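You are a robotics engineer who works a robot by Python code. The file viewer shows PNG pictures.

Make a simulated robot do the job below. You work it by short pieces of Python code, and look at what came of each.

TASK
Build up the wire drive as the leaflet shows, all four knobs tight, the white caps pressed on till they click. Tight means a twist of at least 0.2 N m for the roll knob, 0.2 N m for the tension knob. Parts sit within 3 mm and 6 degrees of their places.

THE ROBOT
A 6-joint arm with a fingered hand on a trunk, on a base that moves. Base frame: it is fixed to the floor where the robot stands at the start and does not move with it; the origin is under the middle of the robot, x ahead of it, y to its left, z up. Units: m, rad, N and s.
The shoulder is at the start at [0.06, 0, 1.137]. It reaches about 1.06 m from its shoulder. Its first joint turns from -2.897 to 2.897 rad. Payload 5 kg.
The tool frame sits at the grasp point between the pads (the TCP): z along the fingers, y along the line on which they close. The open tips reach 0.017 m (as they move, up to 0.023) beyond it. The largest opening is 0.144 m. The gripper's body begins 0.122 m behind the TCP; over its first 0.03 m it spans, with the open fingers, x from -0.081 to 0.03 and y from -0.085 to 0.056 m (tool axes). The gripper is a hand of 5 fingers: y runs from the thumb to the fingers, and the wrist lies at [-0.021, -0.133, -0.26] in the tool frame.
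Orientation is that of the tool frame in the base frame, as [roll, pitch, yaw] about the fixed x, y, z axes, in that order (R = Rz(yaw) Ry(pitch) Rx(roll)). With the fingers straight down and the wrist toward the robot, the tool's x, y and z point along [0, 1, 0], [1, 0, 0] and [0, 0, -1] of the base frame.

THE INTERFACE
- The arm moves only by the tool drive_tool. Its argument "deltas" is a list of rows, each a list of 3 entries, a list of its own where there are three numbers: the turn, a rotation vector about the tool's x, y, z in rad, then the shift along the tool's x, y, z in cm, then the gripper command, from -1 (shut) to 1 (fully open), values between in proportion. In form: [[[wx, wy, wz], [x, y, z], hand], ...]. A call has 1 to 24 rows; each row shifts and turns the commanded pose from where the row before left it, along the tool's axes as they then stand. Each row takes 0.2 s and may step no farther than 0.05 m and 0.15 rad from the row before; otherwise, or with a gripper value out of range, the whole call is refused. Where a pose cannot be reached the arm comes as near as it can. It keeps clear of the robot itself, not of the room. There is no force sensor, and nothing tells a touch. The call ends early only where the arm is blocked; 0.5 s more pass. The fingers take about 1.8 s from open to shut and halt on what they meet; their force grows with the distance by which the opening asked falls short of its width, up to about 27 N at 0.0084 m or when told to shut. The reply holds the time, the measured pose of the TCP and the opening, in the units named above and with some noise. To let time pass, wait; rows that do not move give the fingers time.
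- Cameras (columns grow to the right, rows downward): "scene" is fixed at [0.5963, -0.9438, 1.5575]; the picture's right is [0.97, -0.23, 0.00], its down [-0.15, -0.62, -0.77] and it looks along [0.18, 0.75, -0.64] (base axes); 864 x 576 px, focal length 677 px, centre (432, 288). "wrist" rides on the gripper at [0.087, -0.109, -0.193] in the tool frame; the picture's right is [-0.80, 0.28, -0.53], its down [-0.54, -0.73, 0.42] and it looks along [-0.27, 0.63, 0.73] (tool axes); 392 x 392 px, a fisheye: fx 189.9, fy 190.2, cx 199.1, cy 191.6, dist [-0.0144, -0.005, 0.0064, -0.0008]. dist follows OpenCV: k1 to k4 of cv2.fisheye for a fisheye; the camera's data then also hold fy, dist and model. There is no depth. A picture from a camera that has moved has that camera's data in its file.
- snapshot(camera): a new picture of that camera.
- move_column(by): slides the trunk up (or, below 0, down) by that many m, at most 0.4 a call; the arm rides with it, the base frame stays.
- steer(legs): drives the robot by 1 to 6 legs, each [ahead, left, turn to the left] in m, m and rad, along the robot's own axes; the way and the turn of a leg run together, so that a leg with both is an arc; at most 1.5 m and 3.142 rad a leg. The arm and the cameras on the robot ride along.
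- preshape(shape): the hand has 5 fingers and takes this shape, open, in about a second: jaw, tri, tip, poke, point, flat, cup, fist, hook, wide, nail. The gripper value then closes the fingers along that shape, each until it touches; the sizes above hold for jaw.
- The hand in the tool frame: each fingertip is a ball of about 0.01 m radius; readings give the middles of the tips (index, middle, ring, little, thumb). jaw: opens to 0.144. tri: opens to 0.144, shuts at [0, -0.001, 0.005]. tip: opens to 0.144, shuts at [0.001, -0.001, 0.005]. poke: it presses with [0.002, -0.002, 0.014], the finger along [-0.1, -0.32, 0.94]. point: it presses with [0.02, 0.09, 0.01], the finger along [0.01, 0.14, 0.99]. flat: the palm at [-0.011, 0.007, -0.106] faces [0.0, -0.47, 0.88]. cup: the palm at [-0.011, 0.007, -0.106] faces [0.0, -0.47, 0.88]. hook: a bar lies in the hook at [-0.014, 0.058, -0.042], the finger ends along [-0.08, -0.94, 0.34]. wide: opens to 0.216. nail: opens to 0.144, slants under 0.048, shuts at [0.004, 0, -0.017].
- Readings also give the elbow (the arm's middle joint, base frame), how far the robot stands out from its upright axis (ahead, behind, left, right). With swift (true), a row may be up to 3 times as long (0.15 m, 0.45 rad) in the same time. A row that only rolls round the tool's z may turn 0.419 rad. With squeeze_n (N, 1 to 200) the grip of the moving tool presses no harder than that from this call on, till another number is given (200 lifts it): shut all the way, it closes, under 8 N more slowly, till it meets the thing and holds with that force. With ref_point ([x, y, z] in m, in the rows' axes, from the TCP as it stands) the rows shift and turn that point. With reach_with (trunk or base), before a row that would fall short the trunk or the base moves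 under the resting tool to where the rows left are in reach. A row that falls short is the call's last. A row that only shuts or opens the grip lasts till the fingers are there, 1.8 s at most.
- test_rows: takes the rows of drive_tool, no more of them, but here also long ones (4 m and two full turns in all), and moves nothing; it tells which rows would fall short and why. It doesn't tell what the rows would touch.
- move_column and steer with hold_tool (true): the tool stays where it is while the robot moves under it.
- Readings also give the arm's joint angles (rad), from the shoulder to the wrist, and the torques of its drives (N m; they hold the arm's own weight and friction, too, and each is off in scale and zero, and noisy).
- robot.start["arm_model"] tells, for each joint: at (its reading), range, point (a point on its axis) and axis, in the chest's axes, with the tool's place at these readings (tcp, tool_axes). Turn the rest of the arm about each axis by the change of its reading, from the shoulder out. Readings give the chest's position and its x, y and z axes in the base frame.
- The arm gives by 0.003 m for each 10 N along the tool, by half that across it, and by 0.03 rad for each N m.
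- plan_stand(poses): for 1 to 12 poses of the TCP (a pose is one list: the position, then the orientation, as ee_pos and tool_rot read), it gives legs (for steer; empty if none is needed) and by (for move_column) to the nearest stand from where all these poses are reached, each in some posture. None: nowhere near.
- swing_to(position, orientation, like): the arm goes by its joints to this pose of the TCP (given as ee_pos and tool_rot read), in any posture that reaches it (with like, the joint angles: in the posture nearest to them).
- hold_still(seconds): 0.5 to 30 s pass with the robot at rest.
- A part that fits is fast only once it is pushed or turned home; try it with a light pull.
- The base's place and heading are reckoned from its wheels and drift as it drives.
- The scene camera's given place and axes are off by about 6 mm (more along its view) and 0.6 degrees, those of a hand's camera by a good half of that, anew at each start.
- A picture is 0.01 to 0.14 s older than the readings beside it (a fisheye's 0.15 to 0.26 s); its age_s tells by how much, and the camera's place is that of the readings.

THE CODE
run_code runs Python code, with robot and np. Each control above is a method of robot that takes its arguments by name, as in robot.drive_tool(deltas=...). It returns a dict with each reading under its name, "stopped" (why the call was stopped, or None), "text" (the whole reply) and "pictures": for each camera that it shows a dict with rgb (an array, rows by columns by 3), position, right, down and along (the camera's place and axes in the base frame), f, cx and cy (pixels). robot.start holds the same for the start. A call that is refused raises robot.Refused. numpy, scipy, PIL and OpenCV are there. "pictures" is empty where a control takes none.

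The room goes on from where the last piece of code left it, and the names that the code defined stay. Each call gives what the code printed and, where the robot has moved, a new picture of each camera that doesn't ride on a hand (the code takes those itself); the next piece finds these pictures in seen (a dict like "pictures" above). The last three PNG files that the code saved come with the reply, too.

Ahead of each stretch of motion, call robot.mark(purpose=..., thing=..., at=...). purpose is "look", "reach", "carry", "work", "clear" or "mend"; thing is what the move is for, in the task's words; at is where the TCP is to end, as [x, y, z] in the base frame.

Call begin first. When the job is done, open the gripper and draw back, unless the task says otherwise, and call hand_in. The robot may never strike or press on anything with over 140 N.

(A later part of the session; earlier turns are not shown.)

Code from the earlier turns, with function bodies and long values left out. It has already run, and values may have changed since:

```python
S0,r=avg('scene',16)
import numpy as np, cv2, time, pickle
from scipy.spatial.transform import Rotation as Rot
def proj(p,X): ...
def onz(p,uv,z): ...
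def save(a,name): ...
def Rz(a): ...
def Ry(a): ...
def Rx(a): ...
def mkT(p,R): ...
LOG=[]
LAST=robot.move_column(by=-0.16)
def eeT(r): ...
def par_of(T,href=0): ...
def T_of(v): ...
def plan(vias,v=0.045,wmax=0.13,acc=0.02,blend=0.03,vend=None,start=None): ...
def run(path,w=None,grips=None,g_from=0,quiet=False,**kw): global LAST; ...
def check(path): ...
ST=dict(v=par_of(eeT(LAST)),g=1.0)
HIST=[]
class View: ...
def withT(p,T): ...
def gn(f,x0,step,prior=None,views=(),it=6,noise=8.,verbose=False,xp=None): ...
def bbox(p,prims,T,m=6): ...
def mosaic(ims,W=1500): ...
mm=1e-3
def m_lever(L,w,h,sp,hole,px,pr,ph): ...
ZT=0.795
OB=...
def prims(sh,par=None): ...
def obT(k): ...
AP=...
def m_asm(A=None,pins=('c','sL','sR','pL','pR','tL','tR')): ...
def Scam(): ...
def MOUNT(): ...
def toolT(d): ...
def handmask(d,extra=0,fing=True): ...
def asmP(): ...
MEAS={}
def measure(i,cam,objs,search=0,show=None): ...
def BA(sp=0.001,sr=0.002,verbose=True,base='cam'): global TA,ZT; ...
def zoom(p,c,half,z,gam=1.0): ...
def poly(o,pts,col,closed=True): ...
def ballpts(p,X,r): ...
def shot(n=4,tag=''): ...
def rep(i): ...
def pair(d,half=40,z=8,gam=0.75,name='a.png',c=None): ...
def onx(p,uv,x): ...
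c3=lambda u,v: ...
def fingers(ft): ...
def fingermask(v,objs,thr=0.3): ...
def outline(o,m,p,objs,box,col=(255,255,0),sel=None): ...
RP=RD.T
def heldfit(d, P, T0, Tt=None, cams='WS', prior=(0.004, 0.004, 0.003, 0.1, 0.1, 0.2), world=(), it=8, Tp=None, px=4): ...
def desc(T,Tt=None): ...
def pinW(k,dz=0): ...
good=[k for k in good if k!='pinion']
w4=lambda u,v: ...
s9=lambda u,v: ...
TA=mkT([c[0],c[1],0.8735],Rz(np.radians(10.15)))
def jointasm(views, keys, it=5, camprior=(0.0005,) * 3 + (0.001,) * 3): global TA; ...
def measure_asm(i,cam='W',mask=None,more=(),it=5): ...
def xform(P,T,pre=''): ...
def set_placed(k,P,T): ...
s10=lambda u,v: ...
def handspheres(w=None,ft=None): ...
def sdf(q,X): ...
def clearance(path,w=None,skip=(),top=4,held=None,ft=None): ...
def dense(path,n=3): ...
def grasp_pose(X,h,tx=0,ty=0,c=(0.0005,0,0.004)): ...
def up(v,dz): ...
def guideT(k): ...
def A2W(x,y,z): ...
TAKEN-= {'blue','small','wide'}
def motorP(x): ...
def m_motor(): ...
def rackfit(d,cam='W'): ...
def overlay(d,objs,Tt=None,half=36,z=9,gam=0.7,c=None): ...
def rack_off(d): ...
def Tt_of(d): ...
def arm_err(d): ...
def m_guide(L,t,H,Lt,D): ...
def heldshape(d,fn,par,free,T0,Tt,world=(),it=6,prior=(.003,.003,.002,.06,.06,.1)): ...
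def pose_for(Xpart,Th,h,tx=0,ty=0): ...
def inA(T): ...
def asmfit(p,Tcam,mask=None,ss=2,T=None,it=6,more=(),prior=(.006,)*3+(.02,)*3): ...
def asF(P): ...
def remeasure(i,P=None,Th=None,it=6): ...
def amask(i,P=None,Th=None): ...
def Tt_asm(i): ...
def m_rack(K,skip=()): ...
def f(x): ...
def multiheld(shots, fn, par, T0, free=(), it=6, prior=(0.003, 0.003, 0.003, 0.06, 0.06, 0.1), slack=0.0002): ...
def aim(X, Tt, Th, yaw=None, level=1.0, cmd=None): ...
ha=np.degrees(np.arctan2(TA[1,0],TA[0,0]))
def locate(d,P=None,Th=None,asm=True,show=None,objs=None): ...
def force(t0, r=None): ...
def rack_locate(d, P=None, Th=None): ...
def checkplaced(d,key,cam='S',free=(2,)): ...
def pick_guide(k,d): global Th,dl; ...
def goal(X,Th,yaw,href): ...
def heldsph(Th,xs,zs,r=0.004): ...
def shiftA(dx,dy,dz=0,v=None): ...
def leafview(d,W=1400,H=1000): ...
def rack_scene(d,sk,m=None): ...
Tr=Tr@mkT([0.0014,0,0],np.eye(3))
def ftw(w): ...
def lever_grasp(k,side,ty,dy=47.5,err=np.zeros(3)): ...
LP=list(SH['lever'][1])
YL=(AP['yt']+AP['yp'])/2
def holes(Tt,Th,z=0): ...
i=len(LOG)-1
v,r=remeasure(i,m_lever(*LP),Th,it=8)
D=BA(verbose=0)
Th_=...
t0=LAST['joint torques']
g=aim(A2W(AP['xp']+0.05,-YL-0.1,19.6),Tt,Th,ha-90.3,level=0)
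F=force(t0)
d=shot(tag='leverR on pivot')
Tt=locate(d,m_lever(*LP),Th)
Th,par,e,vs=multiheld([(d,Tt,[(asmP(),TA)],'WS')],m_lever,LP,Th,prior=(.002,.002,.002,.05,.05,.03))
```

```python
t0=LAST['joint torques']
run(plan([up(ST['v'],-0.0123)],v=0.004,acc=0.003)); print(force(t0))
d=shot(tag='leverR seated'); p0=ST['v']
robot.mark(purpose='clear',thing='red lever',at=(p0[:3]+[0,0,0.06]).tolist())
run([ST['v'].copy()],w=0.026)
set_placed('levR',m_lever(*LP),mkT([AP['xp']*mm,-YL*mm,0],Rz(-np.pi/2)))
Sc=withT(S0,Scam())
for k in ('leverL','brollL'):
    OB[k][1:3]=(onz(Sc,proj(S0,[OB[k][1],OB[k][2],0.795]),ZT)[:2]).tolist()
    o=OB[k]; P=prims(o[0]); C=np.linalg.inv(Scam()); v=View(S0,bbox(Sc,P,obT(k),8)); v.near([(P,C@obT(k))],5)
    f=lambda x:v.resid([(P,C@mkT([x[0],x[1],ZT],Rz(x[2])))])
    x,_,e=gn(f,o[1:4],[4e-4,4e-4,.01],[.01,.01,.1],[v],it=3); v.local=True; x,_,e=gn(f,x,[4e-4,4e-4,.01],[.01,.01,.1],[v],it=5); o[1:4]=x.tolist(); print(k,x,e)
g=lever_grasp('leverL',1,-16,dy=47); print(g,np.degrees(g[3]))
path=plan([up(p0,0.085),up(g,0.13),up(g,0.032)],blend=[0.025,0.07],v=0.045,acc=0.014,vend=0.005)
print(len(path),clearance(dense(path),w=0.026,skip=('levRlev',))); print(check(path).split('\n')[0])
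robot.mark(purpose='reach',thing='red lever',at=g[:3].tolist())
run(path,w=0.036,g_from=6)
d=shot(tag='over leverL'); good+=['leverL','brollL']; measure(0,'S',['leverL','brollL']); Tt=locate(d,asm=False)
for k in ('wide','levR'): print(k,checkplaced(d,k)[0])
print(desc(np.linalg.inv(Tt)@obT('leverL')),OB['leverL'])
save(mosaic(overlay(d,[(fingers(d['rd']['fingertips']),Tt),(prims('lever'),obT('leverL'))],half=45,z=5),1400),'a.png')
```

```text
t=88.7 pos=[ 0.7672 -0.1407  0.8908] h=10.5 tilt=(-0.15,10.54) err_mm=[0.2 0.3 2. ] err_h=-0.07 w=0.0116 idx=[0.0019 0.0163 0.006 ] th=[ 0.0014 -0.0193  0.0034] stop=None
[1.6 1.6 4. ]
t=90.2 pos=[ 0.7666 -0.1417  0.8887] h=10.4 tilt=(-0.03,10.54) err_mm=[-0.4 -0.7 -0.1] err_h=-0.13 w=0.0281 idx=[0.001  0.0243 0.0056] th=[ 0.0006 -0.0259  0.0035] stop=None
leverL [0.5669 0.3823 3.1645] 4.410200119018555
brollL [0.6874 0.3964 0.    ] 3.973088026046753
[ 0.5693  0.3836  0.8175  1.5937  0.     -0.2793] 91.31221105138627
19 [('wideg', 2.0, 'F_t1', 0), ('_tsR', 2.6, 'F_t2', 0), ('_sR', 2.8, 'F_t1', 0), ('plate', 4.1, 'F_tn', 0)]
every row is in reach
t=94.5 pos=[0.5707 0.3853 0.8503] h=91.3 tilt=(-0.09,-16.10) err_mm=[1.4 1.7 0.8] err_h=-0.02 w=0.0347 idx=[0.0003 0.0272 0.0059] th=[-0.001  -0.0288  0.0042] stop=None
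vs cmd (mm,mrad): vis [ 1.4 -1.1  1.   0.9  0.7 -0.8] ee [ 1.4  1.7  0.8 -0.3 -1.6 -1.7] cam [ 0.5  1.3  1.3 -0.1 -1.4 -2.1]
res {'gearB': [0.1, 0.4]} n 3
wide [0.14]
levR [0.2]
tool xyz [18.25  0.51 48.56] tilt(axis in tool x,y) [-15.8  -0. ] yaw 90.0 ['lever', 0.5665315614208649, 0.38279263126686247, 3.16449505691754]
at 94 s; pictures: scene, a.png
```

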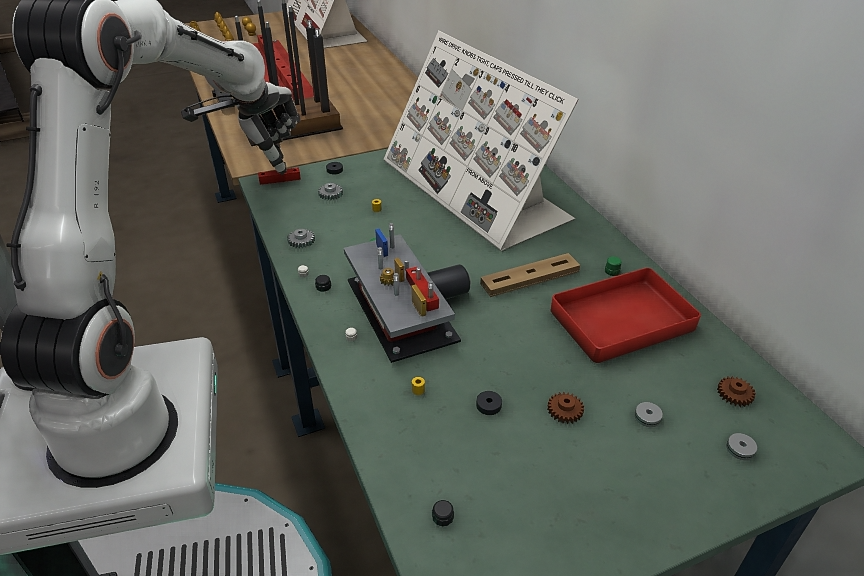

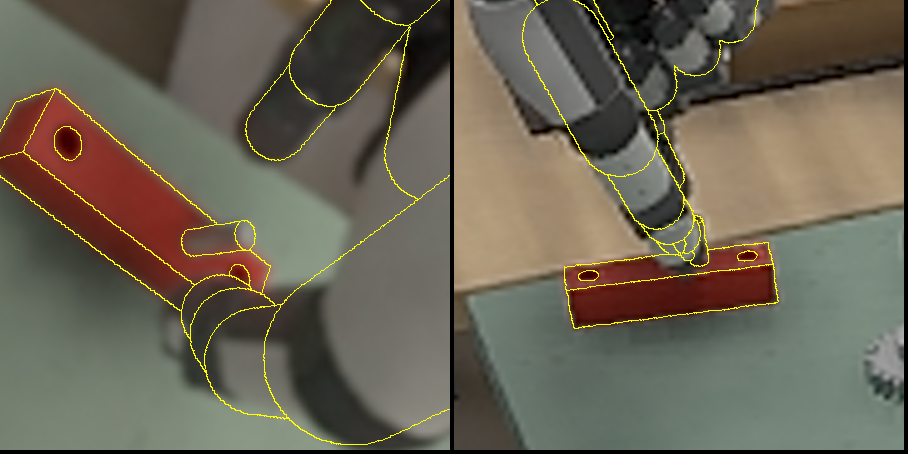

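```python
g=lever_grasp('leverL',1,-16,dy=47,err=arm_err(d)*[1,1,0.5]); g[2]+=0.0005
run(plan([up(g,0.02),g],v=0.012,acc=0.006,blend=0.005)); t0=LAST['joint torques']
run([ST['v'].copy()],w=0,squeeze_n=15); print(force(t0))
dg=shot(tag='leverL gripped'); TAKEN.add('leverL')
Ttg=locate(dg,asm=False); Th=np.linalg.inv(Ttg)@obT('leverL'); print(desc(Th))
Th,par,e,vs=multiheld([(dg,Ttg,[],'WS')],m_lever,LP,Th,prior=(.002,.002,.001,.02,.02,.03)); print(desc(Th,Ttg),e)
g=goal(A2W(AP['xp'],YL,AP['ht']+4),Th,ha+90,10); p0=ST['v']
b_=up(g,0.035)
path=plan([up(p0,0.13),b_,g],blend=[0.08,0.03],v=0.04,acc=0.012,vend=0.004)
print(len(path),clearance(dense(path),held=heldsph(Th,(-35,-20,0,20,35),(9,),0.011),ft=LAST['fingertips'])); print(check(path).split('\n')[0])
robot.mark(purpose='carry',thing='red lever',at=(g[:3]-[0,0,0.051]).tolist())
run(path)
d=shot(tag='leverL over stud'); ims=[]
Tt=locate(d,m_lever(*LP),Th,show=ims); print(inA(Tt@Th))
Th,par,e,vs=multiheld([(d,Tt,[(asmP(),TA)],'WS')],m_lever,LP,Th); print(desc(Th),inA(Tt@Th),e,holes(Tt,Th))
save(mosaic(overlay(d,[(m_lever(*LP),Tt@Th),(m_asm(),TA)],half=44,z=6,c=(Tt@Th)[:3,3])+ims,1300),'a.png')
```

```text
t=95.8 pos=[0.568  0.3872 0.8186] h=91.2 tilt=(-0.09,-16.10) err_mm=[0.5 2.  3.3] err_h=-0.08 w=0.0353 idx=[-0.0004  0.0269  0.0055] th=[-0.001  -0.0288  0.0042] stop=None
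t=96.5 pos=[0.5678 0.3884 0.8183] h=91.1 tilt=(-0.38,-16.21) err_mm=[0.3 3.2 3. ] err_h=-0.19 w=0.0193 idx=[-0.0005  0.0222  0.0068] th=[-0.0004 -0.0215  0.0056] stop=None
[ 0.3  2.8 -0.7]
vs cmd (mm,mrad): vis [ 1.5  0.1  1.6  1.   0.5 -0.7] ee [ 0.3  3.2  3.  -3.3 -6.6 -3.7] cam [ -0.3   3.4   3.6  -2.2 -10.   -6.5]
res {} n 2
tool xyz [ 8.11 -2.54 18.22] tilt(axis in tool x,y) [-15.8  -0. ] yaw 89.9
tool xyz [ 7.99 -3.66 16.04] tilt(axis in tool x,y) [-15.6   0.2] yaw 90.9 | base [0.5659 0.3816 0.7993] tilt [-0.2  0.2] yaw -177.7 3.7644309997558594
19 [('table', -1.6, 'held', 0), ('_ttL', 2.0, 'held', 57), ('_tL', 10.9, 'held', 57), ('_tsL', 20.2, 'F_tn', 57)]
every row is in reach
t=100.9 pos=[ 0.7539 -0.0469  0.935 ] h=8.9 tilt=(-0.26,-15.99) err_mm=[ 1.5 -0.4  0. ] err_h=-0.11 w=0.0135 idx=[0.0012 0.0175 0.0059] th=[ 0.     -0.0177  0.0035] stop=None
vs cmd (mm,mrad): vis [ 0.8  0.5  0.2 -1.7 -2.2 -1.2] ee [ 1.5 -0.4  0.  -1.9 -1.7 -3.3] cam [-0.1  1.   0.2  0.  -3.1 -3.1]
res {'asm': [-0.0, -1.0, 0.3, -0.8, -1.7, 0.7], 'yelR': [-0.7, -0.2], 'bknobL': [-0.6, -0.5]} n 7
asm xyz [26.2  50.01 51.3 ] tilt [-0.12  0.07] yaw 89.81
tool xyz [ 8.66 -0.77 19.15] tilt(axis in tool x,y) [-16.2   0.5] yaw 91.6 asm xyz [29.1  49.75 48.14] tilt [ 0.21 -0.59] yaw 90.45 4.016562461853027 [array([29.36, 16.04, 47.79]), array([28.84, 83.46, 48.49])]
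at 101 s; pictures: scene, a.png
```

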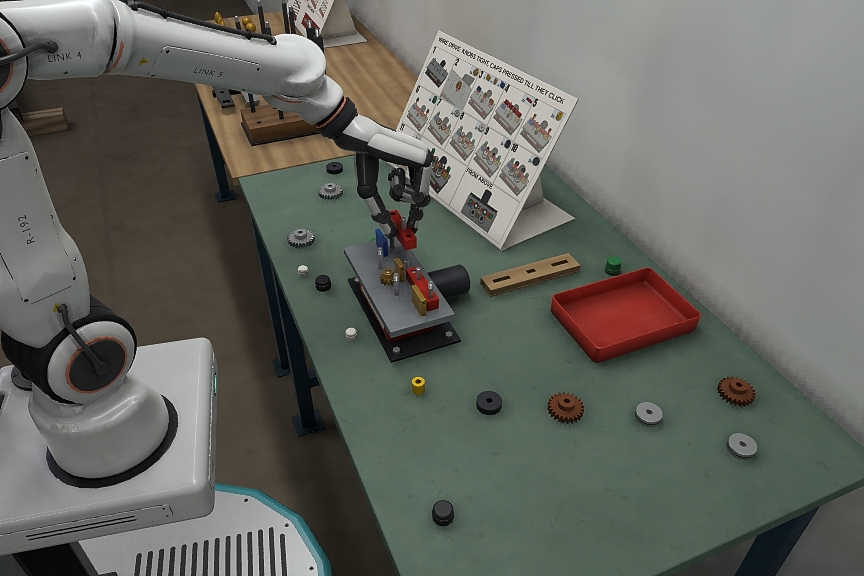

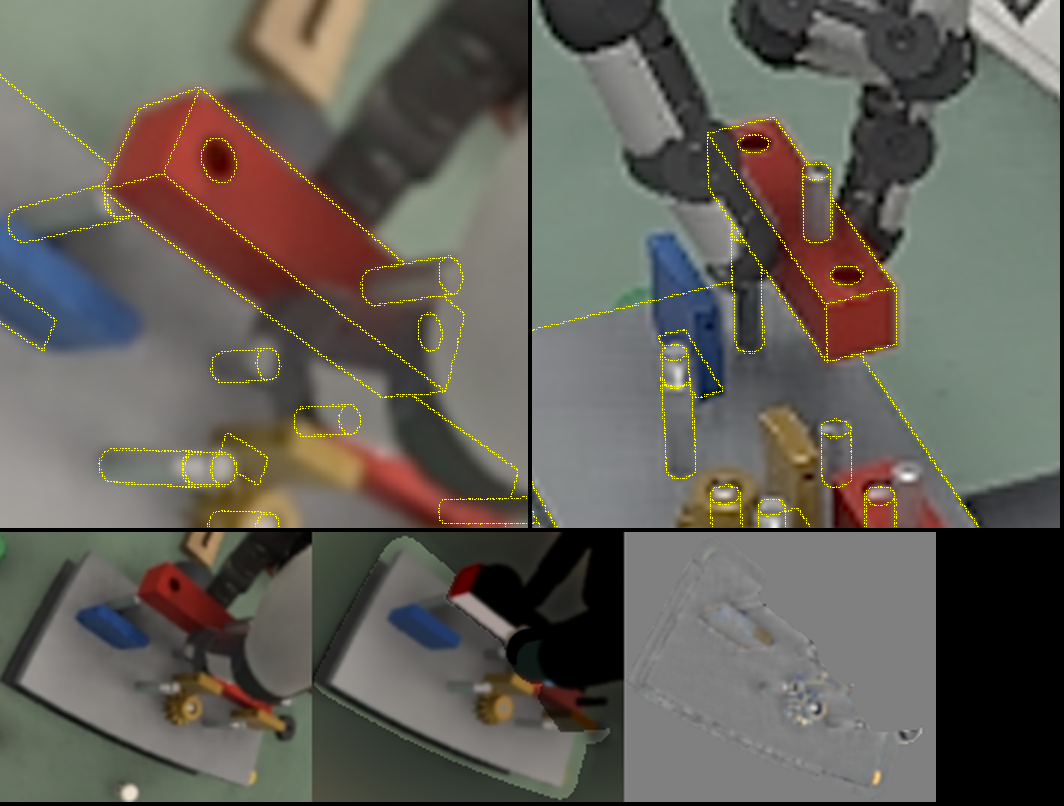

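```python
i=len(LOG)-1
v,r=remeasure(i,m_lever(*LP),Th,it=6); print(r['x']*1000); D=BA(verbose=0); Tt=rep(i); print(np.round(D[(i,'W','asm')],1))
for T_ in (Tt,Tt_asm(i)):
    Th_,par,e,vs=multiheld([(d,T_,[(asmP(),TA)],'WS')],m_lever,LP,Th,prior=(.002,.002,.002,.02,.02,.02)); print(desc(Th_),inA(T_@Th_),e,holes(T_,Th_))
Th=Th_; Tt=T_
g=aim(A2W(AP['xp'],YL,AP['ht']+2.0),Tt,Th,ha+90); print((g-ST['v'])*1000)
run([(ST['v']+g)/2+[0,0,0.0005,0,0,0],g])
d=shot(tag='leverL at stud'); Tt=locate(d,m_lever(*LP),Th); print(inA(Tt@Th)); Tt=Tt_asm(len(LOG)-1)
Th,par,e,vs=multiheld([(d,Tt,[(asmP(),TA)],'WS')],m_lever,LP,Th,prior=(.001,.001,.001,.02,.02,.02)); print(desc(Th),inA(Tt@Th),e,holes(Tt,Th))
```

```text
[-0.1115  0.9571 -0.1983  0.1214  5.7256 -1.2067]
vs cmd (mm,mrad): vis [ 0.8  0.5  0.1 -1.7 -2.7 -0.9] ee [ 1.5 -0.4  0.  -1.9 -1.7 -3.3] cam [-0.1  1.   0.2  0.  -3.1 -3.1]
[ 0.1 -0.9  0.3 -0.4 -5.2  1. ]
tool xyz [ 8.55 -0.78 19.29] tilt(axis in tool x,y) [-16.1   0.8] yaw 91.5 asm xyz [29.09 49.59 48.02] tilt [ 0.5  -0.51] yaw 90.34 3.9090042114257812 [array([29.29, 15.88, 47.72]), array([28.89, 83.3 , 48.32])]
tool xyz [ 8.6  -0.87 19.13] tilt(axis in tool x,y) [-16.1   0.9] yaw 91.5 asm xyz [28.78 48.79 48.55] tilt [ 0.28 -0.42] yaw 90.41 3.877873659133911 [array([29.02, 15.08, 48.3 ]), array([28.54, 82.5 , 48.8 ])]
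[ -3.8033   0.4101   0.6501 -10.828   -5.1669  -7.3178]
t=101.7 pos=[ 0.7497 -0.0446  0.9364] h=8.6 tilt=(-0.26,-15.93) err_mm=[1.1 1.5 0.8] err_h=0.17 w=0.0135 idx=[0.0012 0.0175 0.0059] th=[ 0.     -0.0177  0.0035] stop=None
vs cmd (mm,mrad): vis [ 1.4  0.8 -0.6 -0.5 -1.8  1.5] ee [1.1 1.5 0.8 2.9 3.5 5. ] cam [0.1 0.6 0.4 1.9 0.6 2.3]
res {'asm': [-0.1, -0.5, 0.8, -1.1, 0.4, 0.8], 'yelR': [-1.0, -0.4], 'yelL': [0.0, 0.4], 'bknobL': [-0.5, -0.3]} n 7
asm xyz [26.17 50.75 47.83] tilt [ 0.34 -0.17] yaw 89.85
tool xyz [ 8.12 -1.37 18.91] tilt(axis in tool x,y) [-15.5   0.6] yaw 90.5 asm xyz [25.55 49.95 48.9 ] tilt [0.08 0.5 ] yaw 88.97 3.8729560375213623 [array([24.94, 16.24, 49.19]), array([26.15, 83.66, 48.6 ])]
at 102 s; pictures: scene
```

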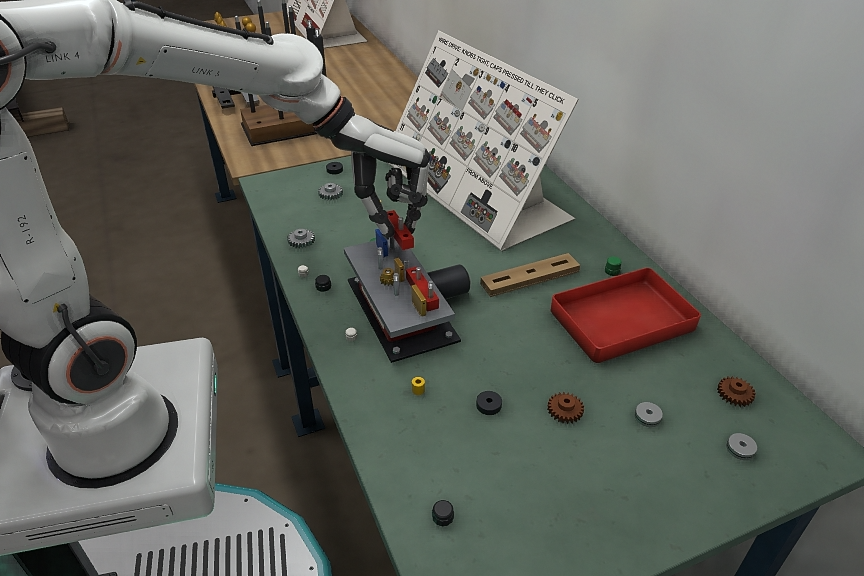

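```python
t0=HIST[-2]['rd']['joint torques']; print(force(t0))
g=aim(A2W(AP['xp'],YL,48.9),Tt,Th,ha+89.8,level=0.5)
run([g,up(g,-0.001),up(g,-0.003),up(g,-0.0055),up(g,-0.008)]); F=force(t0); print(F)
if F[2]<5:
    run(plan([up(g,-0.029)],v=0.006,acc=0.004)); print(force(t0))
d=shot(tag='leverL on stud'); Tt=locate(d,m_lever(*LP),Th); Tt=Tt_asm(len(LOG)-1); print(inA(Tt@Th))
Th,par,e,vs=multiheld([(d,Tt,[(asmP(),TA)],'WS')],m_lever,LP,Th,prior=(.002,.002,.002,.03,.03,.03)); print(desc(Th),inA(Tt@Th),e,holes(Tt,Th))
pair(d,half=40,z=6,c=(Tt@Th)[:3,3]);
```

```text
[ 0.2 -0.1 -0.4]
t=103.0 pos=[ 0.7488 -0.0458  0.9281] h=9.0 tilt=(-0.26,-15.93) err_mm=[0.5 0.7 0.5] err_h=-0.11 w=0.0136 idx=[0.0012 0.0175 0.0059] th=[ 0.     -0.0177  0.0035] stop=None
[ 0.5 -3.2  3.5]
t=104.5 pos=[ 0.749  -0.0445  0.9134] h=8.9 tilt=(-0.84,-15.93) err_mm=[0.7 2.  6.8] err_h=-0.17 w=0.0136 idx=[0.0014 0.016  0.0059] th=[-0.0008 -0.0187  0.0047] stop=None
[-1.3 -0.7 16.6]
vs cmd (mm,mrad): vis [ 1.2  0.6  2.  -0.9 -0.9 -3. ] ee [ 0.7  2.   6.8 -3.  -5.9  0.6] cam [ 0.5  1.8  7.  -2.7 -6.5  0. ]
res {'asm': [0.3, -1.2, -0.3, -4.5, -7.1, 0.7], 'yelR': [1.0, -0.1], 'yelL': [-0.1, -2.2], 'bknobR': [0.7, 0.2], 'bknobL': [-1.0, -0.2], 'capR': [0.5, 0.5], 'capL': [-0.9, 0.0]} n 7
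asm xyz [25.24 48.66 21.71] tilt [-0.33  0.7 ] yaw 89.62
tool xyz [ 7.06 -1.59 17.23] tilt(axis in tool x,y) [-18.5  -4.3] yaw 91.5 asm xyz [24.98 48.12 23.61] tilt [-5.32 -2.44] yaw 90.59 5.72908353805542 [array([25.33, 14.44, 22.2 ]), array([24.63, 81.81, 25.02])]
at 104 s; pictures: scene, a.png
```

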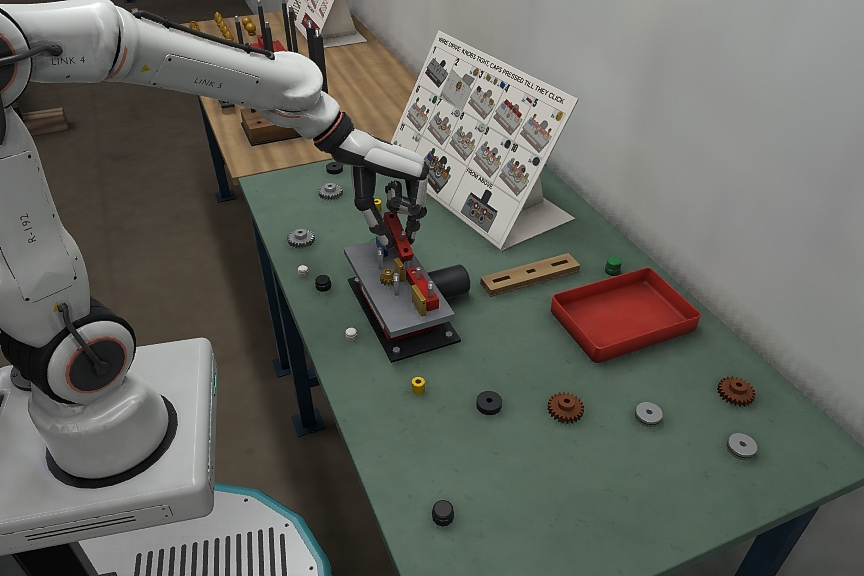

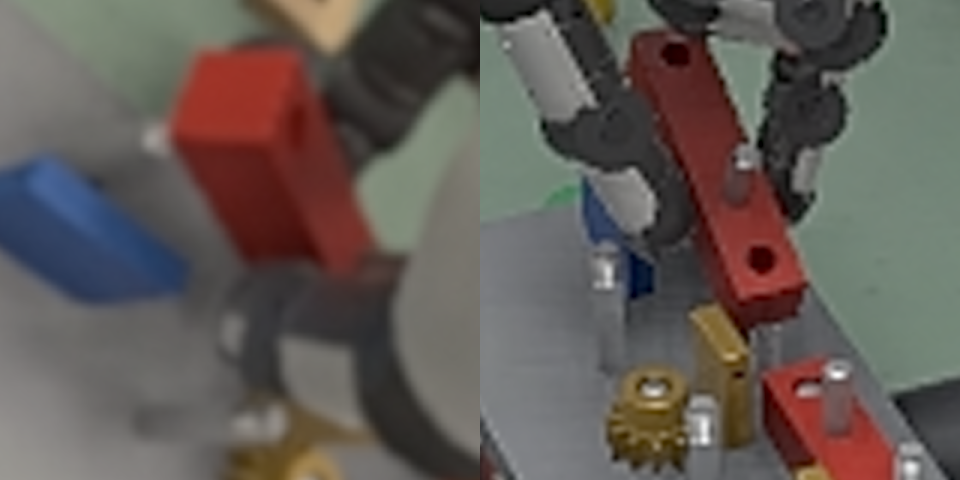

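```python
ib=len(LOG)-1
for k in [k for k in MEAS if k[0]==ib]: MEAS.pop(k)
D=BA(verbose=0)
d=LOG[ib]; d['Tw']=mkT([0.0005,0.0012,0.0068],np.eye(3))@T_of(d['cmd'])@MOUNT()
Thb=LOG[ib-1].get('Th',None)
T0=mkT([8.1e-3,-1.4e-3,18.9e-3],np.eye(3)); 
R0=Rot.from_euler('y',15.5,degrees=True).as_matrix()@RP@Rz(np.pi/2)*1
if R0[0,2]>0: R0=Rot.from_euler('y',-15.5,degrees=True).as_matrix()@RP@Rz(np.pi/2)
Th0=mkT(T0[:3,3],R0); print(desc(Th0))
if abs(np.degrees(np.arctan2(Th0[0,0],Th0[1,0]))-90)>5: Th0=Th0@mkT([0,0,0],Rz(np.pi)); print(desc(Th0))
Tt=Tt_of(d); best=[]
for a in (24,30,36):
    Tq=mkT([0,0,0.004],np.eye(3))@mkT([0,0,0],Ry(np.radians(a)))@mkT([0,0,-0.004],np.eye(3))@Th0
    Tq,par,e,vs=multiheld([(d,Tt,[(asmP(),TA)],'WS')],m_lever,LP,Tq,prior=(.003,.003,.003,.05,.2,.05),it=4); print(a,desc(Tq),inA(Tt@Tq),e); best.append((e,Tq))
Thb=min(best,key=lambda b:b[0])[1]
v,r=remeasure(ib,m_lever(*LP),Thb,it=6); Tt=Tt_asm(ib); MEAS.pop((ib,'W','asm')); d['Tw']=Tt@MOUNT(); rep(ib)
Thb,par,e,vs=multiheld([(d,Tt,[(asmP(),TA)],'WS')],m_lever,LP,Thb,prior=(.003,.003,.003,.05,.2,.05)); print(desc(Thb),inA(Tt@Thb),e,holes(Tt,Thb))
dp=LOG[ib-1]; Tp=Tt_asm(ib-1)
save(mosaic(overlay(d,[(m_lever(*LP),Tt@Thb),(m_asm(),TA)],Tt=Tt,half=44,z=6,c=(Tt@Thb)[:3,3])+overlay(dp,[(m_lever(*LP),Tp@Th0),(m_asm(),TA)],Tt=Tp,half=22,z=12,c=pinW('tL',-0.005)),1100),'a.png')
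```

```text
tool xyz [ 8.1 -1.4 18.9] tilt(axis in tool x,y) [-15.3   0. ] yaw 90.0
24 tool xyz [ 8.47 -0.44 10.07] tilt(axis in tool x,y) [-35.4  -4.2] yaw 90.1 asm xyz [25.42 53.4  35.01] tilt [ -4.99 -21.67] yaw 89.40 4.746075630187988
30 tool xyz [11.05 -1.42  9.7 ] tilt(axis in tool x,y) [-40.3   0.8] yaw 90.1 asm xyz [24.48 55.99 34.65] tilt [ -0.02 -27.5 ] yaw 89.46 4.7659525871276855
36 tool xyz [11.47 -1.61  9.75] tilt(axis in tool x,y) [-40.6   2.6] yaw 90.5 asm xyz [24.3  56.39 34.48] tilt [  1.71 -28.02] yaw 89.77 4.916436195373535
vs cmd (mm,mrad): vis [ 0.   1.1  6.7 -0.8 -7.8  0.6] ee [ 0.7  2.   6.8 -3.  -5.9  0.6] cam [ 0.5  1.8  7.  -2.7 -6.5  0. ]
tool xyz [ 8.13 -1.4   8.08] tilt(axis in tool x,y) [-36.8   2.1] yaw 90.2 asm xyz [24.04 53.6  36.94] tilt [  0.97 -23.4 ] yaw 89.76 3.9892899990081787 [array([23.91, 22.82, 23.18]), array([24.17, 84.37, 50.71])]
at 104 s; pictures: a.png
```

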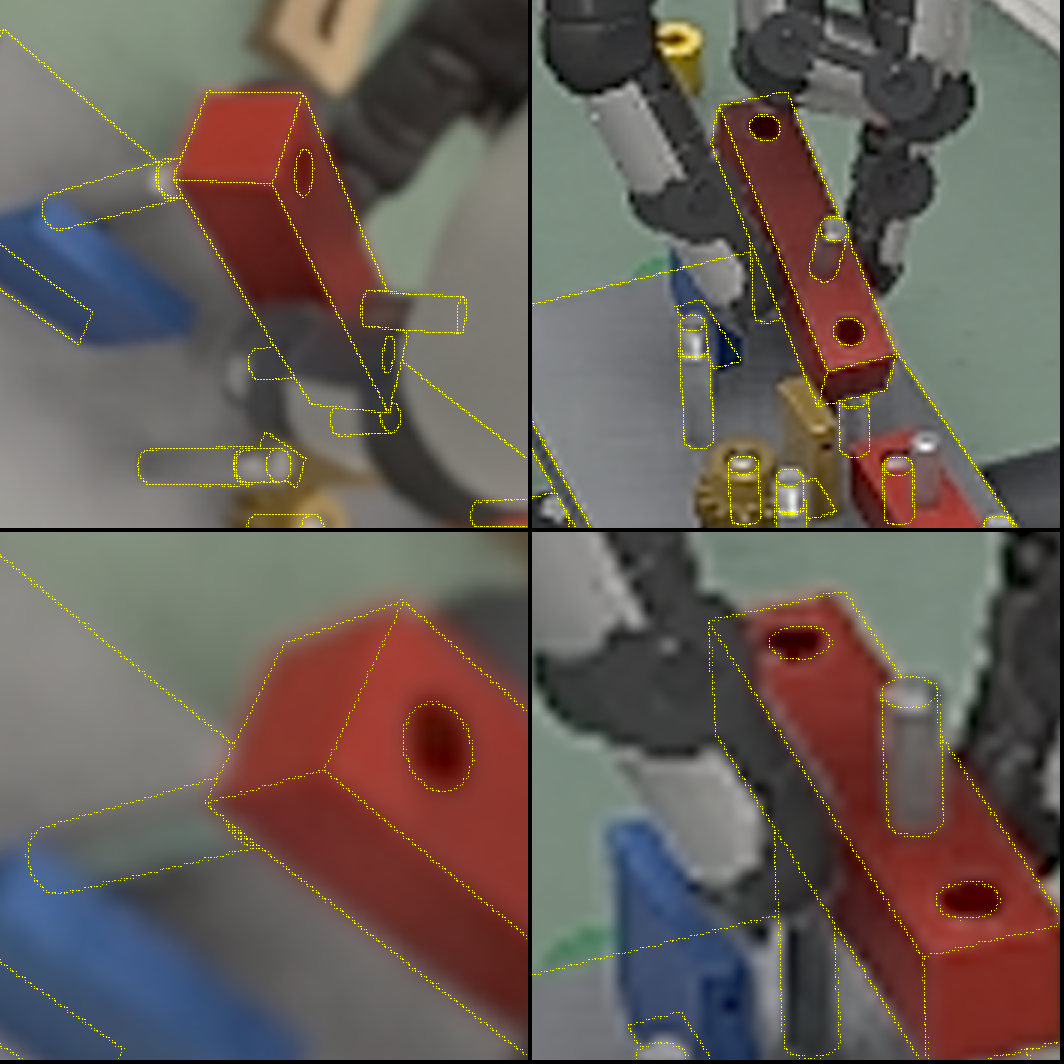

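```python
cpin=np.array([0.0004,-0.0013,0.004]); ft=np.array(LAST['fingertips'])
print((np.linalg.inv(TA)@Tt@np.r_[cpin,1])[:3]*1000)
g=grasp_pose(A2W(42,47,14.0),ha-1,0,-9,c=cpin); p0=ST['v'].copy()
a_=up(p0,0.013); b_=g.copy(); b_[2]=a_[2]
path=plan([a_,b_,up(g,0.012)],v=0.008,acc=0.004,blend=0.004)
print(clearance(dense(path)[6:],ft=ft,held=heldsph(Thb,(-34,-20,0,20,34),(9.5,),0.0095)),clearance([g],ft=ft))
robot.mark(purpose='mend',thing='red lever',at=g[:3].tolist())
run(path); t0=LAST['joint torques']
run(plan([g],v=0.004,acc=0.003)); print(force(t0))
d=shot(tag='leverL levelled')
Tq=mkT(cpin,np.eye(3))@mkT([0,0,0],Ry(np.radians(-19)))@mkT(-cpin,np.eye(3))@Thb
Tt=locate(d,m_lever(*LP),Tq); Tt=Tt_asm(len(LOG)-1)
for k in range(2): Tq,par,e,vs=multiheld([(d,Tt,[(asmP(),TA)],'WS')],m_lever,LP,Tq,prior=(.003,.003,.003,.05,.1,.05)); print(desc(Tq),inA(Tt@Tq),e)
save(mosaic(overlay(d,[(m_lever(*LP),Tt@Tq)],Tt=Tt,half=44,z=6,c=(Tt@Tq)[:3,3]),1100),'a.png')
```

```text
[23.9547 47.2793 42.9865]
[('plate', 1.9, 'held', 21), ('_pL', 3.6, 'held', 17), ('_ttL', 4.8, 'held', 0), ('smallg', 5.4, 'held', 0)] [('plate', 2.6, 'F_tn', 0), ('blueg', 3.1, 'F_t2', 0), ('_tsL', 11.6, 'F_t2', 0), ('_sL', 12.6, 'F_t2', 0)]
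t=106.7 pos=[ 0.7671 -0.0435  0.8979] h=8.7 tilt=(0.03,-9.22) err_mm=[ 0.8 -0.5  1.5] err_h=-0.33 w=0.0136 idx=[0.0011 0.0164 0.0059] th=[ 0.0013 -0.0194  0.0038] stop=None
t=107.7 pos=[ 0.766  -0.0425  0.8892] h=8.8 tilt=(0.15,-9.28) err_mm=[-0.3  0.5  4.8] err_h=-0.22 w=0.0135 idx=[0.0016 0.0164 0.0058] th=[ 0.0005 -0.0186  0.0033] stop=None
[-1.2 -0.6  6.5]
vs cmd (mm,mrad): vis [-0.  -0.3  2.4 -2.9 -2.  -4.7] ee [-0.3  0.5  4.8 -3.8  2.6 -4.9] cam [-0.8  1.3  4.1 -3.6  0.2 -3.7]
res {'asm': [0.0, -0.4, 0.2, 0.9, -6.2, 1.1], 'brollR': [0.5, 0.3], 'yelR': [0.6, -1.6], 'bknobL': [-0.8, -0.6]} n 8
tool xyz [ 8.7  -1.81 10.9 ] tilt(axis in tool x,y) [-18.9   1.1] yaw 87.8 asm xyz [41.51 53.44  9.26] tilt [ 0.48 -9.97] yaw 86.78 4.334955215454102
tool xyz [ 8.67 -1.92 10.8 ] tilt(axis in tool x,y) [-18.9   1.3] yaw 87.9 asm xyz [41.4  53.43  9.36] tilt [ 0.63 -9.97] yaw 86.82 4.349743843078613
at 108 s; pictures: scene, a.png
```

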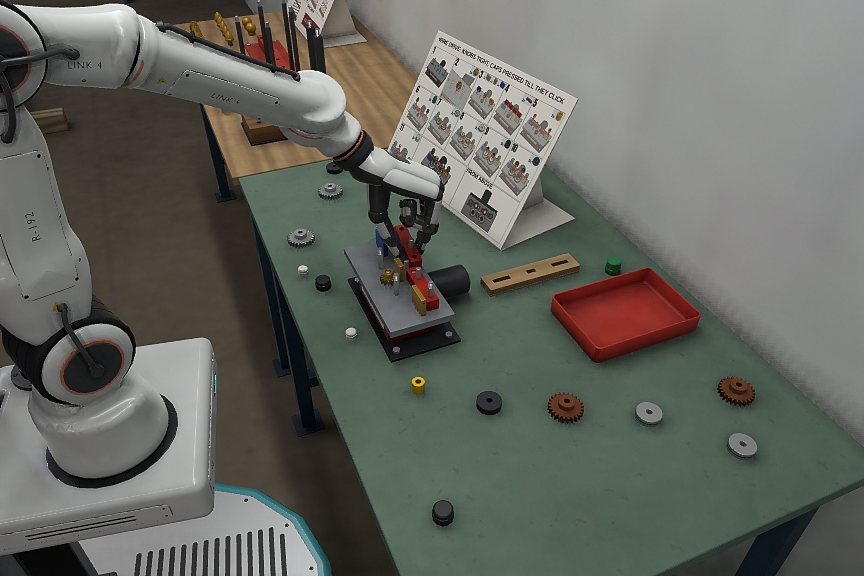

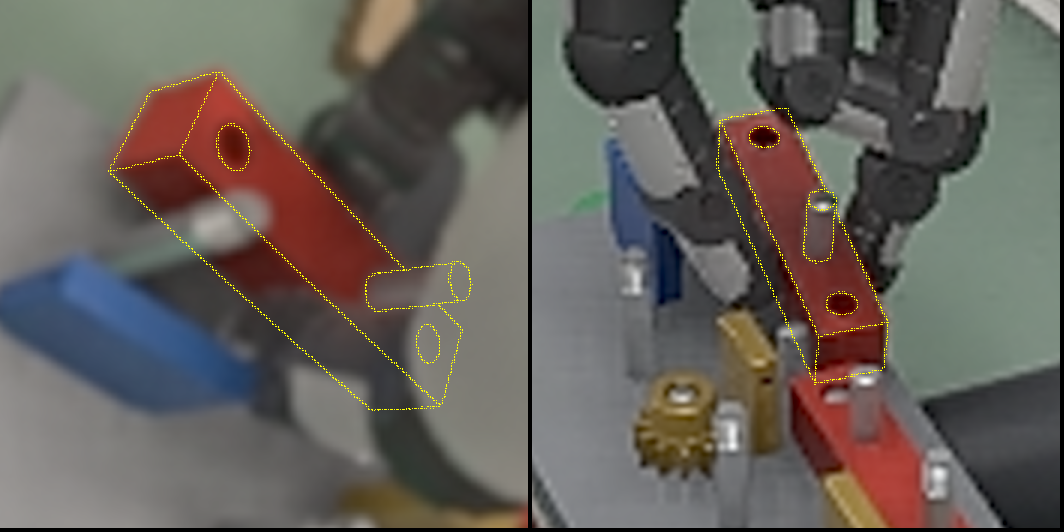

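```python
i=len(LOG)-1
for k in [k for k in MEAS if k[2]=='yelR' and k[0]>=7 and k[1]=='W']: MEAS.pop(k)
v,r=remeasure(i,m_lever(*LP),Tq,it=8); print(r['x']*1000,np.sqrt(np.diag(r['C']))*1000); D=BA(verbose=1); rep(i)
print({k[2]:np.round(e,1).tolist() for k,e in D.items() if k[0]==i})
Tt=Tt_asm(i); print((par_of(Tt,0)-d['cmd'])*1000)
Tq,par,e,vs=multiheld([(d,Tt,[(asmP(),TA)],'WS')],m_lever,LP,Tq,prior=(.003,.003,.003,.05,.1,.05)); print(desc(Tq),inA(Tt@Tq),e)
o=overlay(d,[(m_lever(*LP),Tt@Tq),([q for q in asmP() if q[1][0]!='*'],TA)],Tt=Tt,half=40,z=9,c=A2W(20,40,15))
save(mosaic(o+[v.show(2)]+[v.show(3) for v in vs],1500),'a.png')
```

```text
[-0.0103  0.2859 -0.5693 -1.0065  6.8667 -1.1239] [0.0211 0.0312 0.0453 0.4094 0.5579 0.1856]
cost 355.7 n 493 w [-2.8197  3.8784  5.7091 -0.839   3.2733  0.1012] sd [0.5612 0.4509 0.7408 0.5142 0.4778 0.559 ] 
s [-3.7295  4.0782  8.0476  1.5693  0.1037 -2.5507] odo [-5.8557  2.099  -0.5953] 
ZT 0.7974434332809283 0.0009664525166329044 asm [ 0.7321 -0.097   0.8658] 10.123516587413544 [0.2081 0.2085 0.9796 0.7209]
vs cmd (mm,mrad): vis [-0.  -0.3  2.6 -3.1 -1.9 -4.7] ee [-0.3  0.5  4.8 -3.8  2.6 -4.9] cam [-0.8  1.3  4.1 -3.6  0.2 -3.7]
{'asm': [0.1, -0.3, 0.3, 1.0, -6.9, 1.4], 'brollR': [0.5, 0.3], 'yelL': [-0.0, 0.3], 'bknobR': [0.2, 0.1], 'bknobL': [-0.7, -0.6], 'capR': [-0.1, 0.1], 'capL': [-0.1, -0.2]}
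[-0.117  -0.5188  3.2926 -2.8765 -8.8481 -3.5148]
tool xyz [ 8.54 -1.89 11.26] tilt(axis in tool x,y) [-18.8   1.4] yaw 87.7 asm xyz [41.4  53.36  9.45] tilt [ 0.72 -9.98] yaw 86.69 4.3978800773620605
at 108 s; pictures: a.png
```

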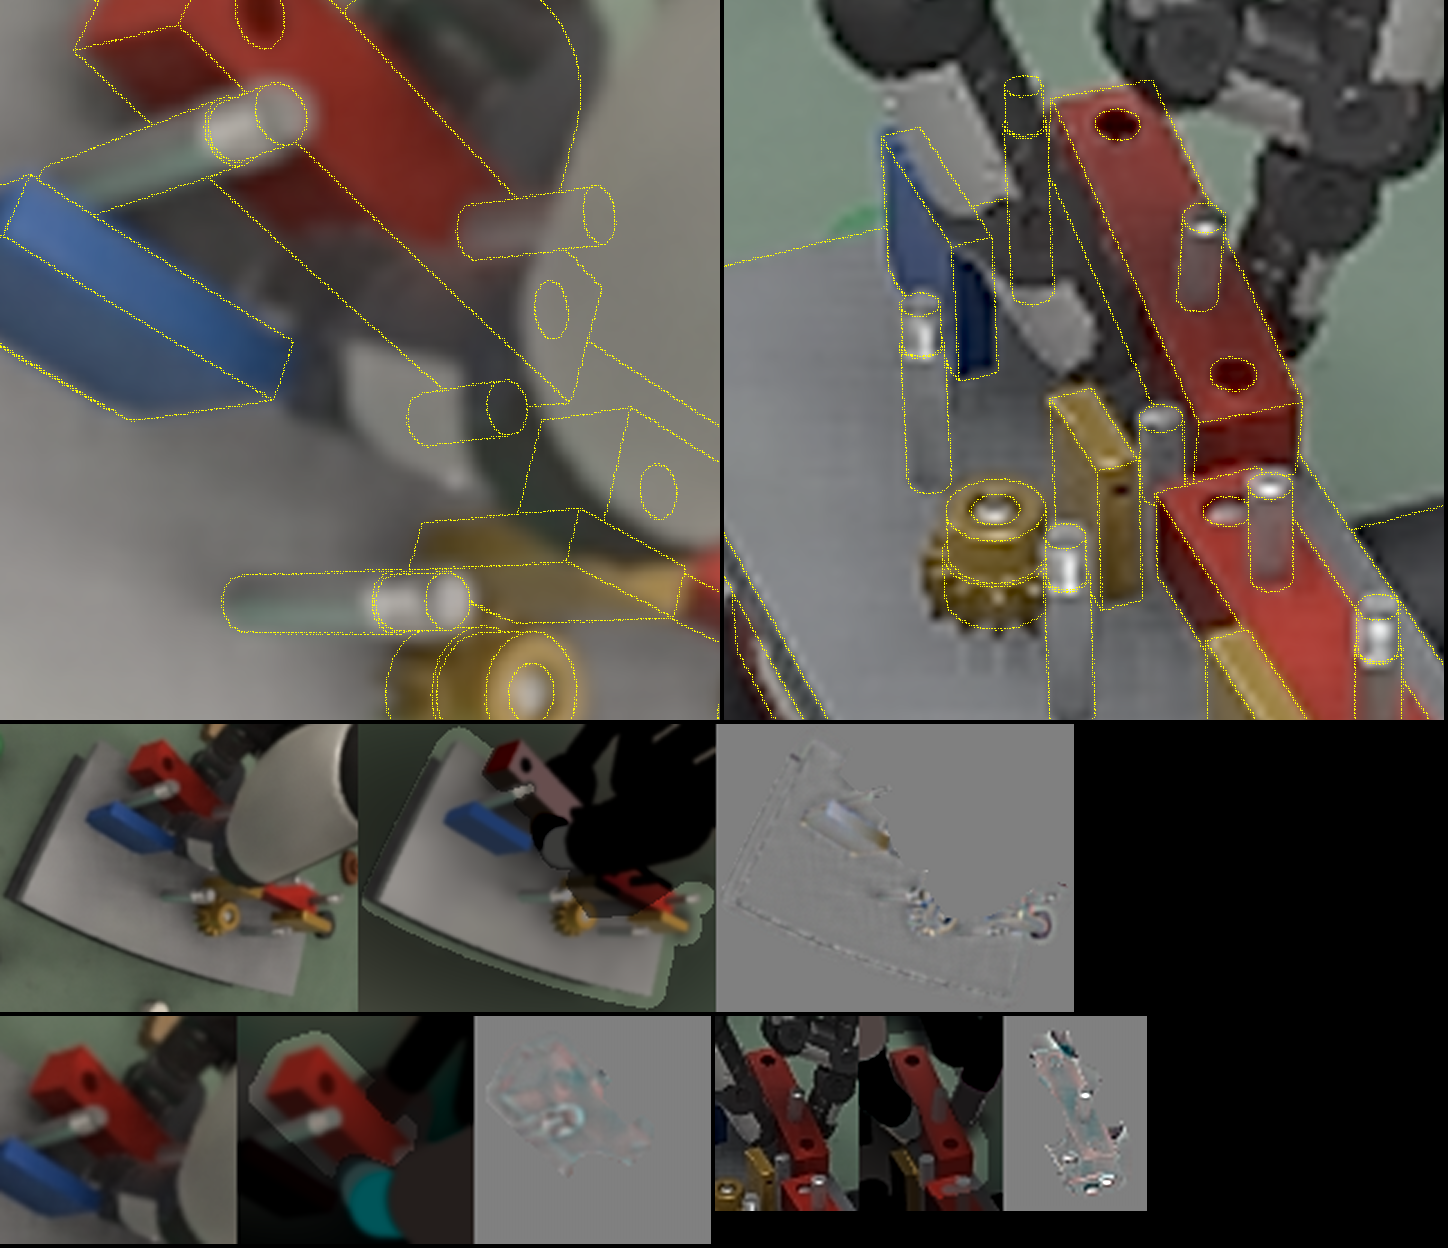

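```python
W_ANCHOR=np.array([1.0124,0.9108,0.4149])*mm
lib7b=open('lib7.py').read()
src=lib7b[lib7b.index("def BA("):]
src=src.replace("x[0:3]/.003,","(x[0:3]-W_ANCHOR)/.00005,").replace("+[x[si[s]:si[s]+6]/np.r_[[sp]*3,[sr]*3] for s in shots]","+[(lambda e:np.sign(e)*np.sqrt(3*np.log1p(e**2/3)))(x[si[s]:si[s]+6]/np.r_[[sp]*3,[sr*1.5]*3]) for s in shots]")
exec(src); open('lib7c.py','w').write(src)
TrA=None
D=BA(verbose=1)
print({k[0]:np.round(e,1).tolist() for k,e in D.items() if k[2]=='asm'})
Tr=mkT([Tr[0,3],Tr[1,3],ZT],Tr[:3,:3])
B=None; Tt=Tt_asm(i); print((par_of(Tt,0)-d['cmd'])*1000)
Tq=np.linalg.inv(Tt)@TA@mkT(np.array([41.4,53.36,9.45])*mm,Rx(np.radians(10))@Rz(np.radians(86.7))); print(inA(Tt@Tq))
v,r=remeasure(i,m_lever(*LP),Tq,it=6); D=BA(verbose=0); Tt=Tt_asm(i)
Tq,par,e,vs=multiheld([(d,Tt,[(asmP(),TA)],'WS')],m_lever,LP,Tq,prior=(.003,.003,.003,.05,.1,.05)); print(desc(Tq),inA(Tt@Tq),e)
print('pinch in lever',(np.linalg.inv(Tq)@np.r_[cpin,1])[:3]*1000,'in asm',(np.linalg.inv(TA)@Tt@np.r_[cpin,1])[:3]*1000)
save(mosaic(overlay(d,[(m_lever(*LP),Tt@Tq),(fingers(d['rd']['fingertips']),Tt)],Tt=Tt,half=36,z=8,c=(Tt@Tq)[:3,3]),1500),'a.png')
```

```text
cost 255.9 n 489 w [ 1.0135  0.907   0.4233 -0.0516  3.5197  0.3487] sd [0.0497 0.0496 0.0498 0.7845 0.7456 0.9483] 
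s [-4.2453 -2.6439  2.6706  1.0746  0.3625 -2.9262] odo [-2.3597  0.8574 -2.5604] 
ZT 0.8056028881077557 0.0002681365251212393 asm [ 0.7317 -0.0973  0.8739] 10.14072231492388 [0.2531 0.2643 0.247  1.0818]
{0: [-0.2, -0.3, -0.2, 0.3, 0.7, 1.2], 7: [0.2, -0.1, -0.1, 2.5, -1.5, 0.4], 16: [0.0, 0.1, 0.0, 0.1, -0.4, 0.1], 17: [-0.1, 0.2, 0.1, 1.7, 0.7, -0.7], 18: [-0.0, 0.2, 0.1, 0.8, 0.1, -0.6], 19: [0.1, 0.1, -0.0, -0.5, -1.1, -1.0], 23: [-0.1, 0.1, -0.1, -4.6, 0.7, -1.8], 24: [0.0, 0.1, 0.1, -0.3, 0.2, -0.8], 25: [-0.1, 0.1, -0.1, -4.6, 0.3, -0.6], 29: [-0.2, -0.1, 0.2, -0.7, 1.3, -0.5], 30: [-0.3, 0.1, 0.0, 1.2, 4.0, -0.3], 34: [0.1, 0.1, -0.1, 3.5, -0.5, 0.2], 35: [0.0, 0.1, -0.1, 1.6, -0.1, 0.2], 36: [0.1, 0.0, -0.3, 3.5, -0.5, 0.8], 37: [0.0, -0.0, -0.1, 2.2, -0.6, 0.7], 41: [0.1, -0.6, 0.0, 1.5, -1.6, 0.9], 42: [-0.1, -0.3, 0.6, -0.7, 1.3, 0.8], 44: [0.3, -0.3, 0.1, 2.6, -2.6, 1.7]}
[-0.3124 -1.9231  4.2641 -2.715  -8.0431 -3.7121]
asm xyz [41.4  53.36  9.45] tilt [-0.   -9.95] yaw 86.65
tool xyz [ 8.64 -1.59  4.  ] tilt(axis in tool x,y) [-18.9   1.1] yaw 87.8 asm xyz [41.56 53.47  9.48] tilt [  0.42 -10.1 ] yaw 86.76 4.404906272888184
pinch in lever [-7.766  -0.521   2.7281] in asm [41.6676 45.3264 10.7909]
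at 108 s; pictures: a.png
```

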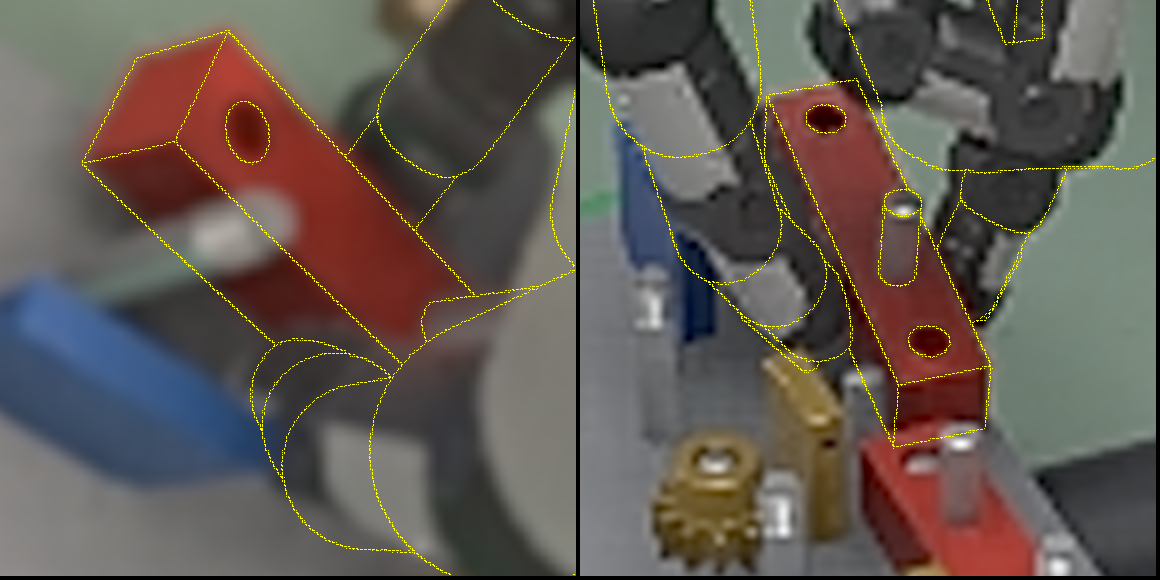

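```python
robot.mark(purpose='mend',thing='red lever',at=(ST['v'][:3]+[0,0,0.006]).tolist())
g=up(ST['v'],0.0035)
run([g],w=0.025)
run([g,g])
d=shot(tag='leverL on plate'); i=len(LOG)-1
Tl=TA@mkT(np.array([41.5,53.5,0])*mm,Rz(np.radians(86.8)))
def locA(d,P=None,Th=None,show=None,it=6):
    # tool pose from the drive as the hand camera sees it (no change of the calibration)
    i=[j for j,x in enumerate(LOG) if x is d][0]
    Te=eeT(d['rd']); Tc=toolT(d); T0=T_of(d['cmd']); e=(Te[:3,3]+Tc[:3,3])/2-T0[:3,3]
    if np.linalg.norm(e)>0.002: T0=mkT(T0[:3,3]+e,T0[:3,:3])
    d['Tw']=T0@MOUNT(); C=np.linalg.inv(MOUNT()); more=[(fingers(d['rd']['fingertips']),C)]+([(asF(P),C@Th)] if P is not None else [])
    r=asmfit(d['W'],d['Tw'],handmask(d,fing=False),ss=2,more=more,it=it,prior=(.003,)*3+(.0004,)*3)
    if show is not None: show.append(r['v'].show(2))
    d['Tw']=TA@np.linalg.inv(r['T']); d['asmfit']=r['T']; return rep(i)
Tt=locA(d,m_lever(*LP),np.linalg.inv(T_of(d['cmd']))@Tl)
Tq=np.linalg.inv(Tt)@Tl
for k in range(2): Tq,par,e,vs=multiheld([(d,Tt,[(asmP(),TA)],'WS')],m_lever,LP,Tq,prior=(.004,.004,.003,.05,.05,.05)); print(desc(Tq),inA(Tt@Tq),e)
save(mosaic(overlay(d,[(m_lever(*LP),Tt@Tq),(fingers(d['rd']['fingertips']),Tt)],Tt=Tt,half=36,z=7,c=(Tt@Tq)[:3,3]),1500),'a.png')
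```

```text
t=108.4 pos=[ 0.7662 -0.0425  0.8894] h=8.7 tilt=(0.26,-9.11) err_mm=[-0.1  0.5  1.5] err_h=-0.33 w=0.0165 idx=[0.0013 0.0186 0.0055] th=[ 0.0011 -0.0198  0.0037] stop=None
t=109.1 pos=[ 0.7663 -0.0426  0.8894] h=8.7 tilt=(0.15,-9.11) err_mm=[-0.   0.4  1.5] err_h=-0.33 w=0.0279 idx=[0.0003 0.0203 0.0051] th=[ 0.0014 -0.0243  0.0042] stop=None
vs cmd (mm,mrad): vis [-0.1 -1.6  1.1 -2.5 -0.5  2. ] ee [-0.   0.4  1.5 -5.8  2.6 -1.9] cam [-0.6  1.2  0.8 -4.3 -0.4 -2.9]
tool xyz [ 8.15 -0.65 12.54] tilt(axis in tool x,y) [-8.7 -0.7] yaw 88.8 asm xyz [42.7  51.95  1.47] tilt [-0.68  0.14] yaw 87.55 4.283054828643799
tool xyz [ 8.09 -0.62 12.57] tilt(axis in tool x,y) [-8.6 -0.6] yaw 88.8 asm xyz [42.73 51.89  1.44] tilt [-0.66  0.27] yaw 87.53 4.29000997543335
at 109 s; pictures: scene, a.png
```

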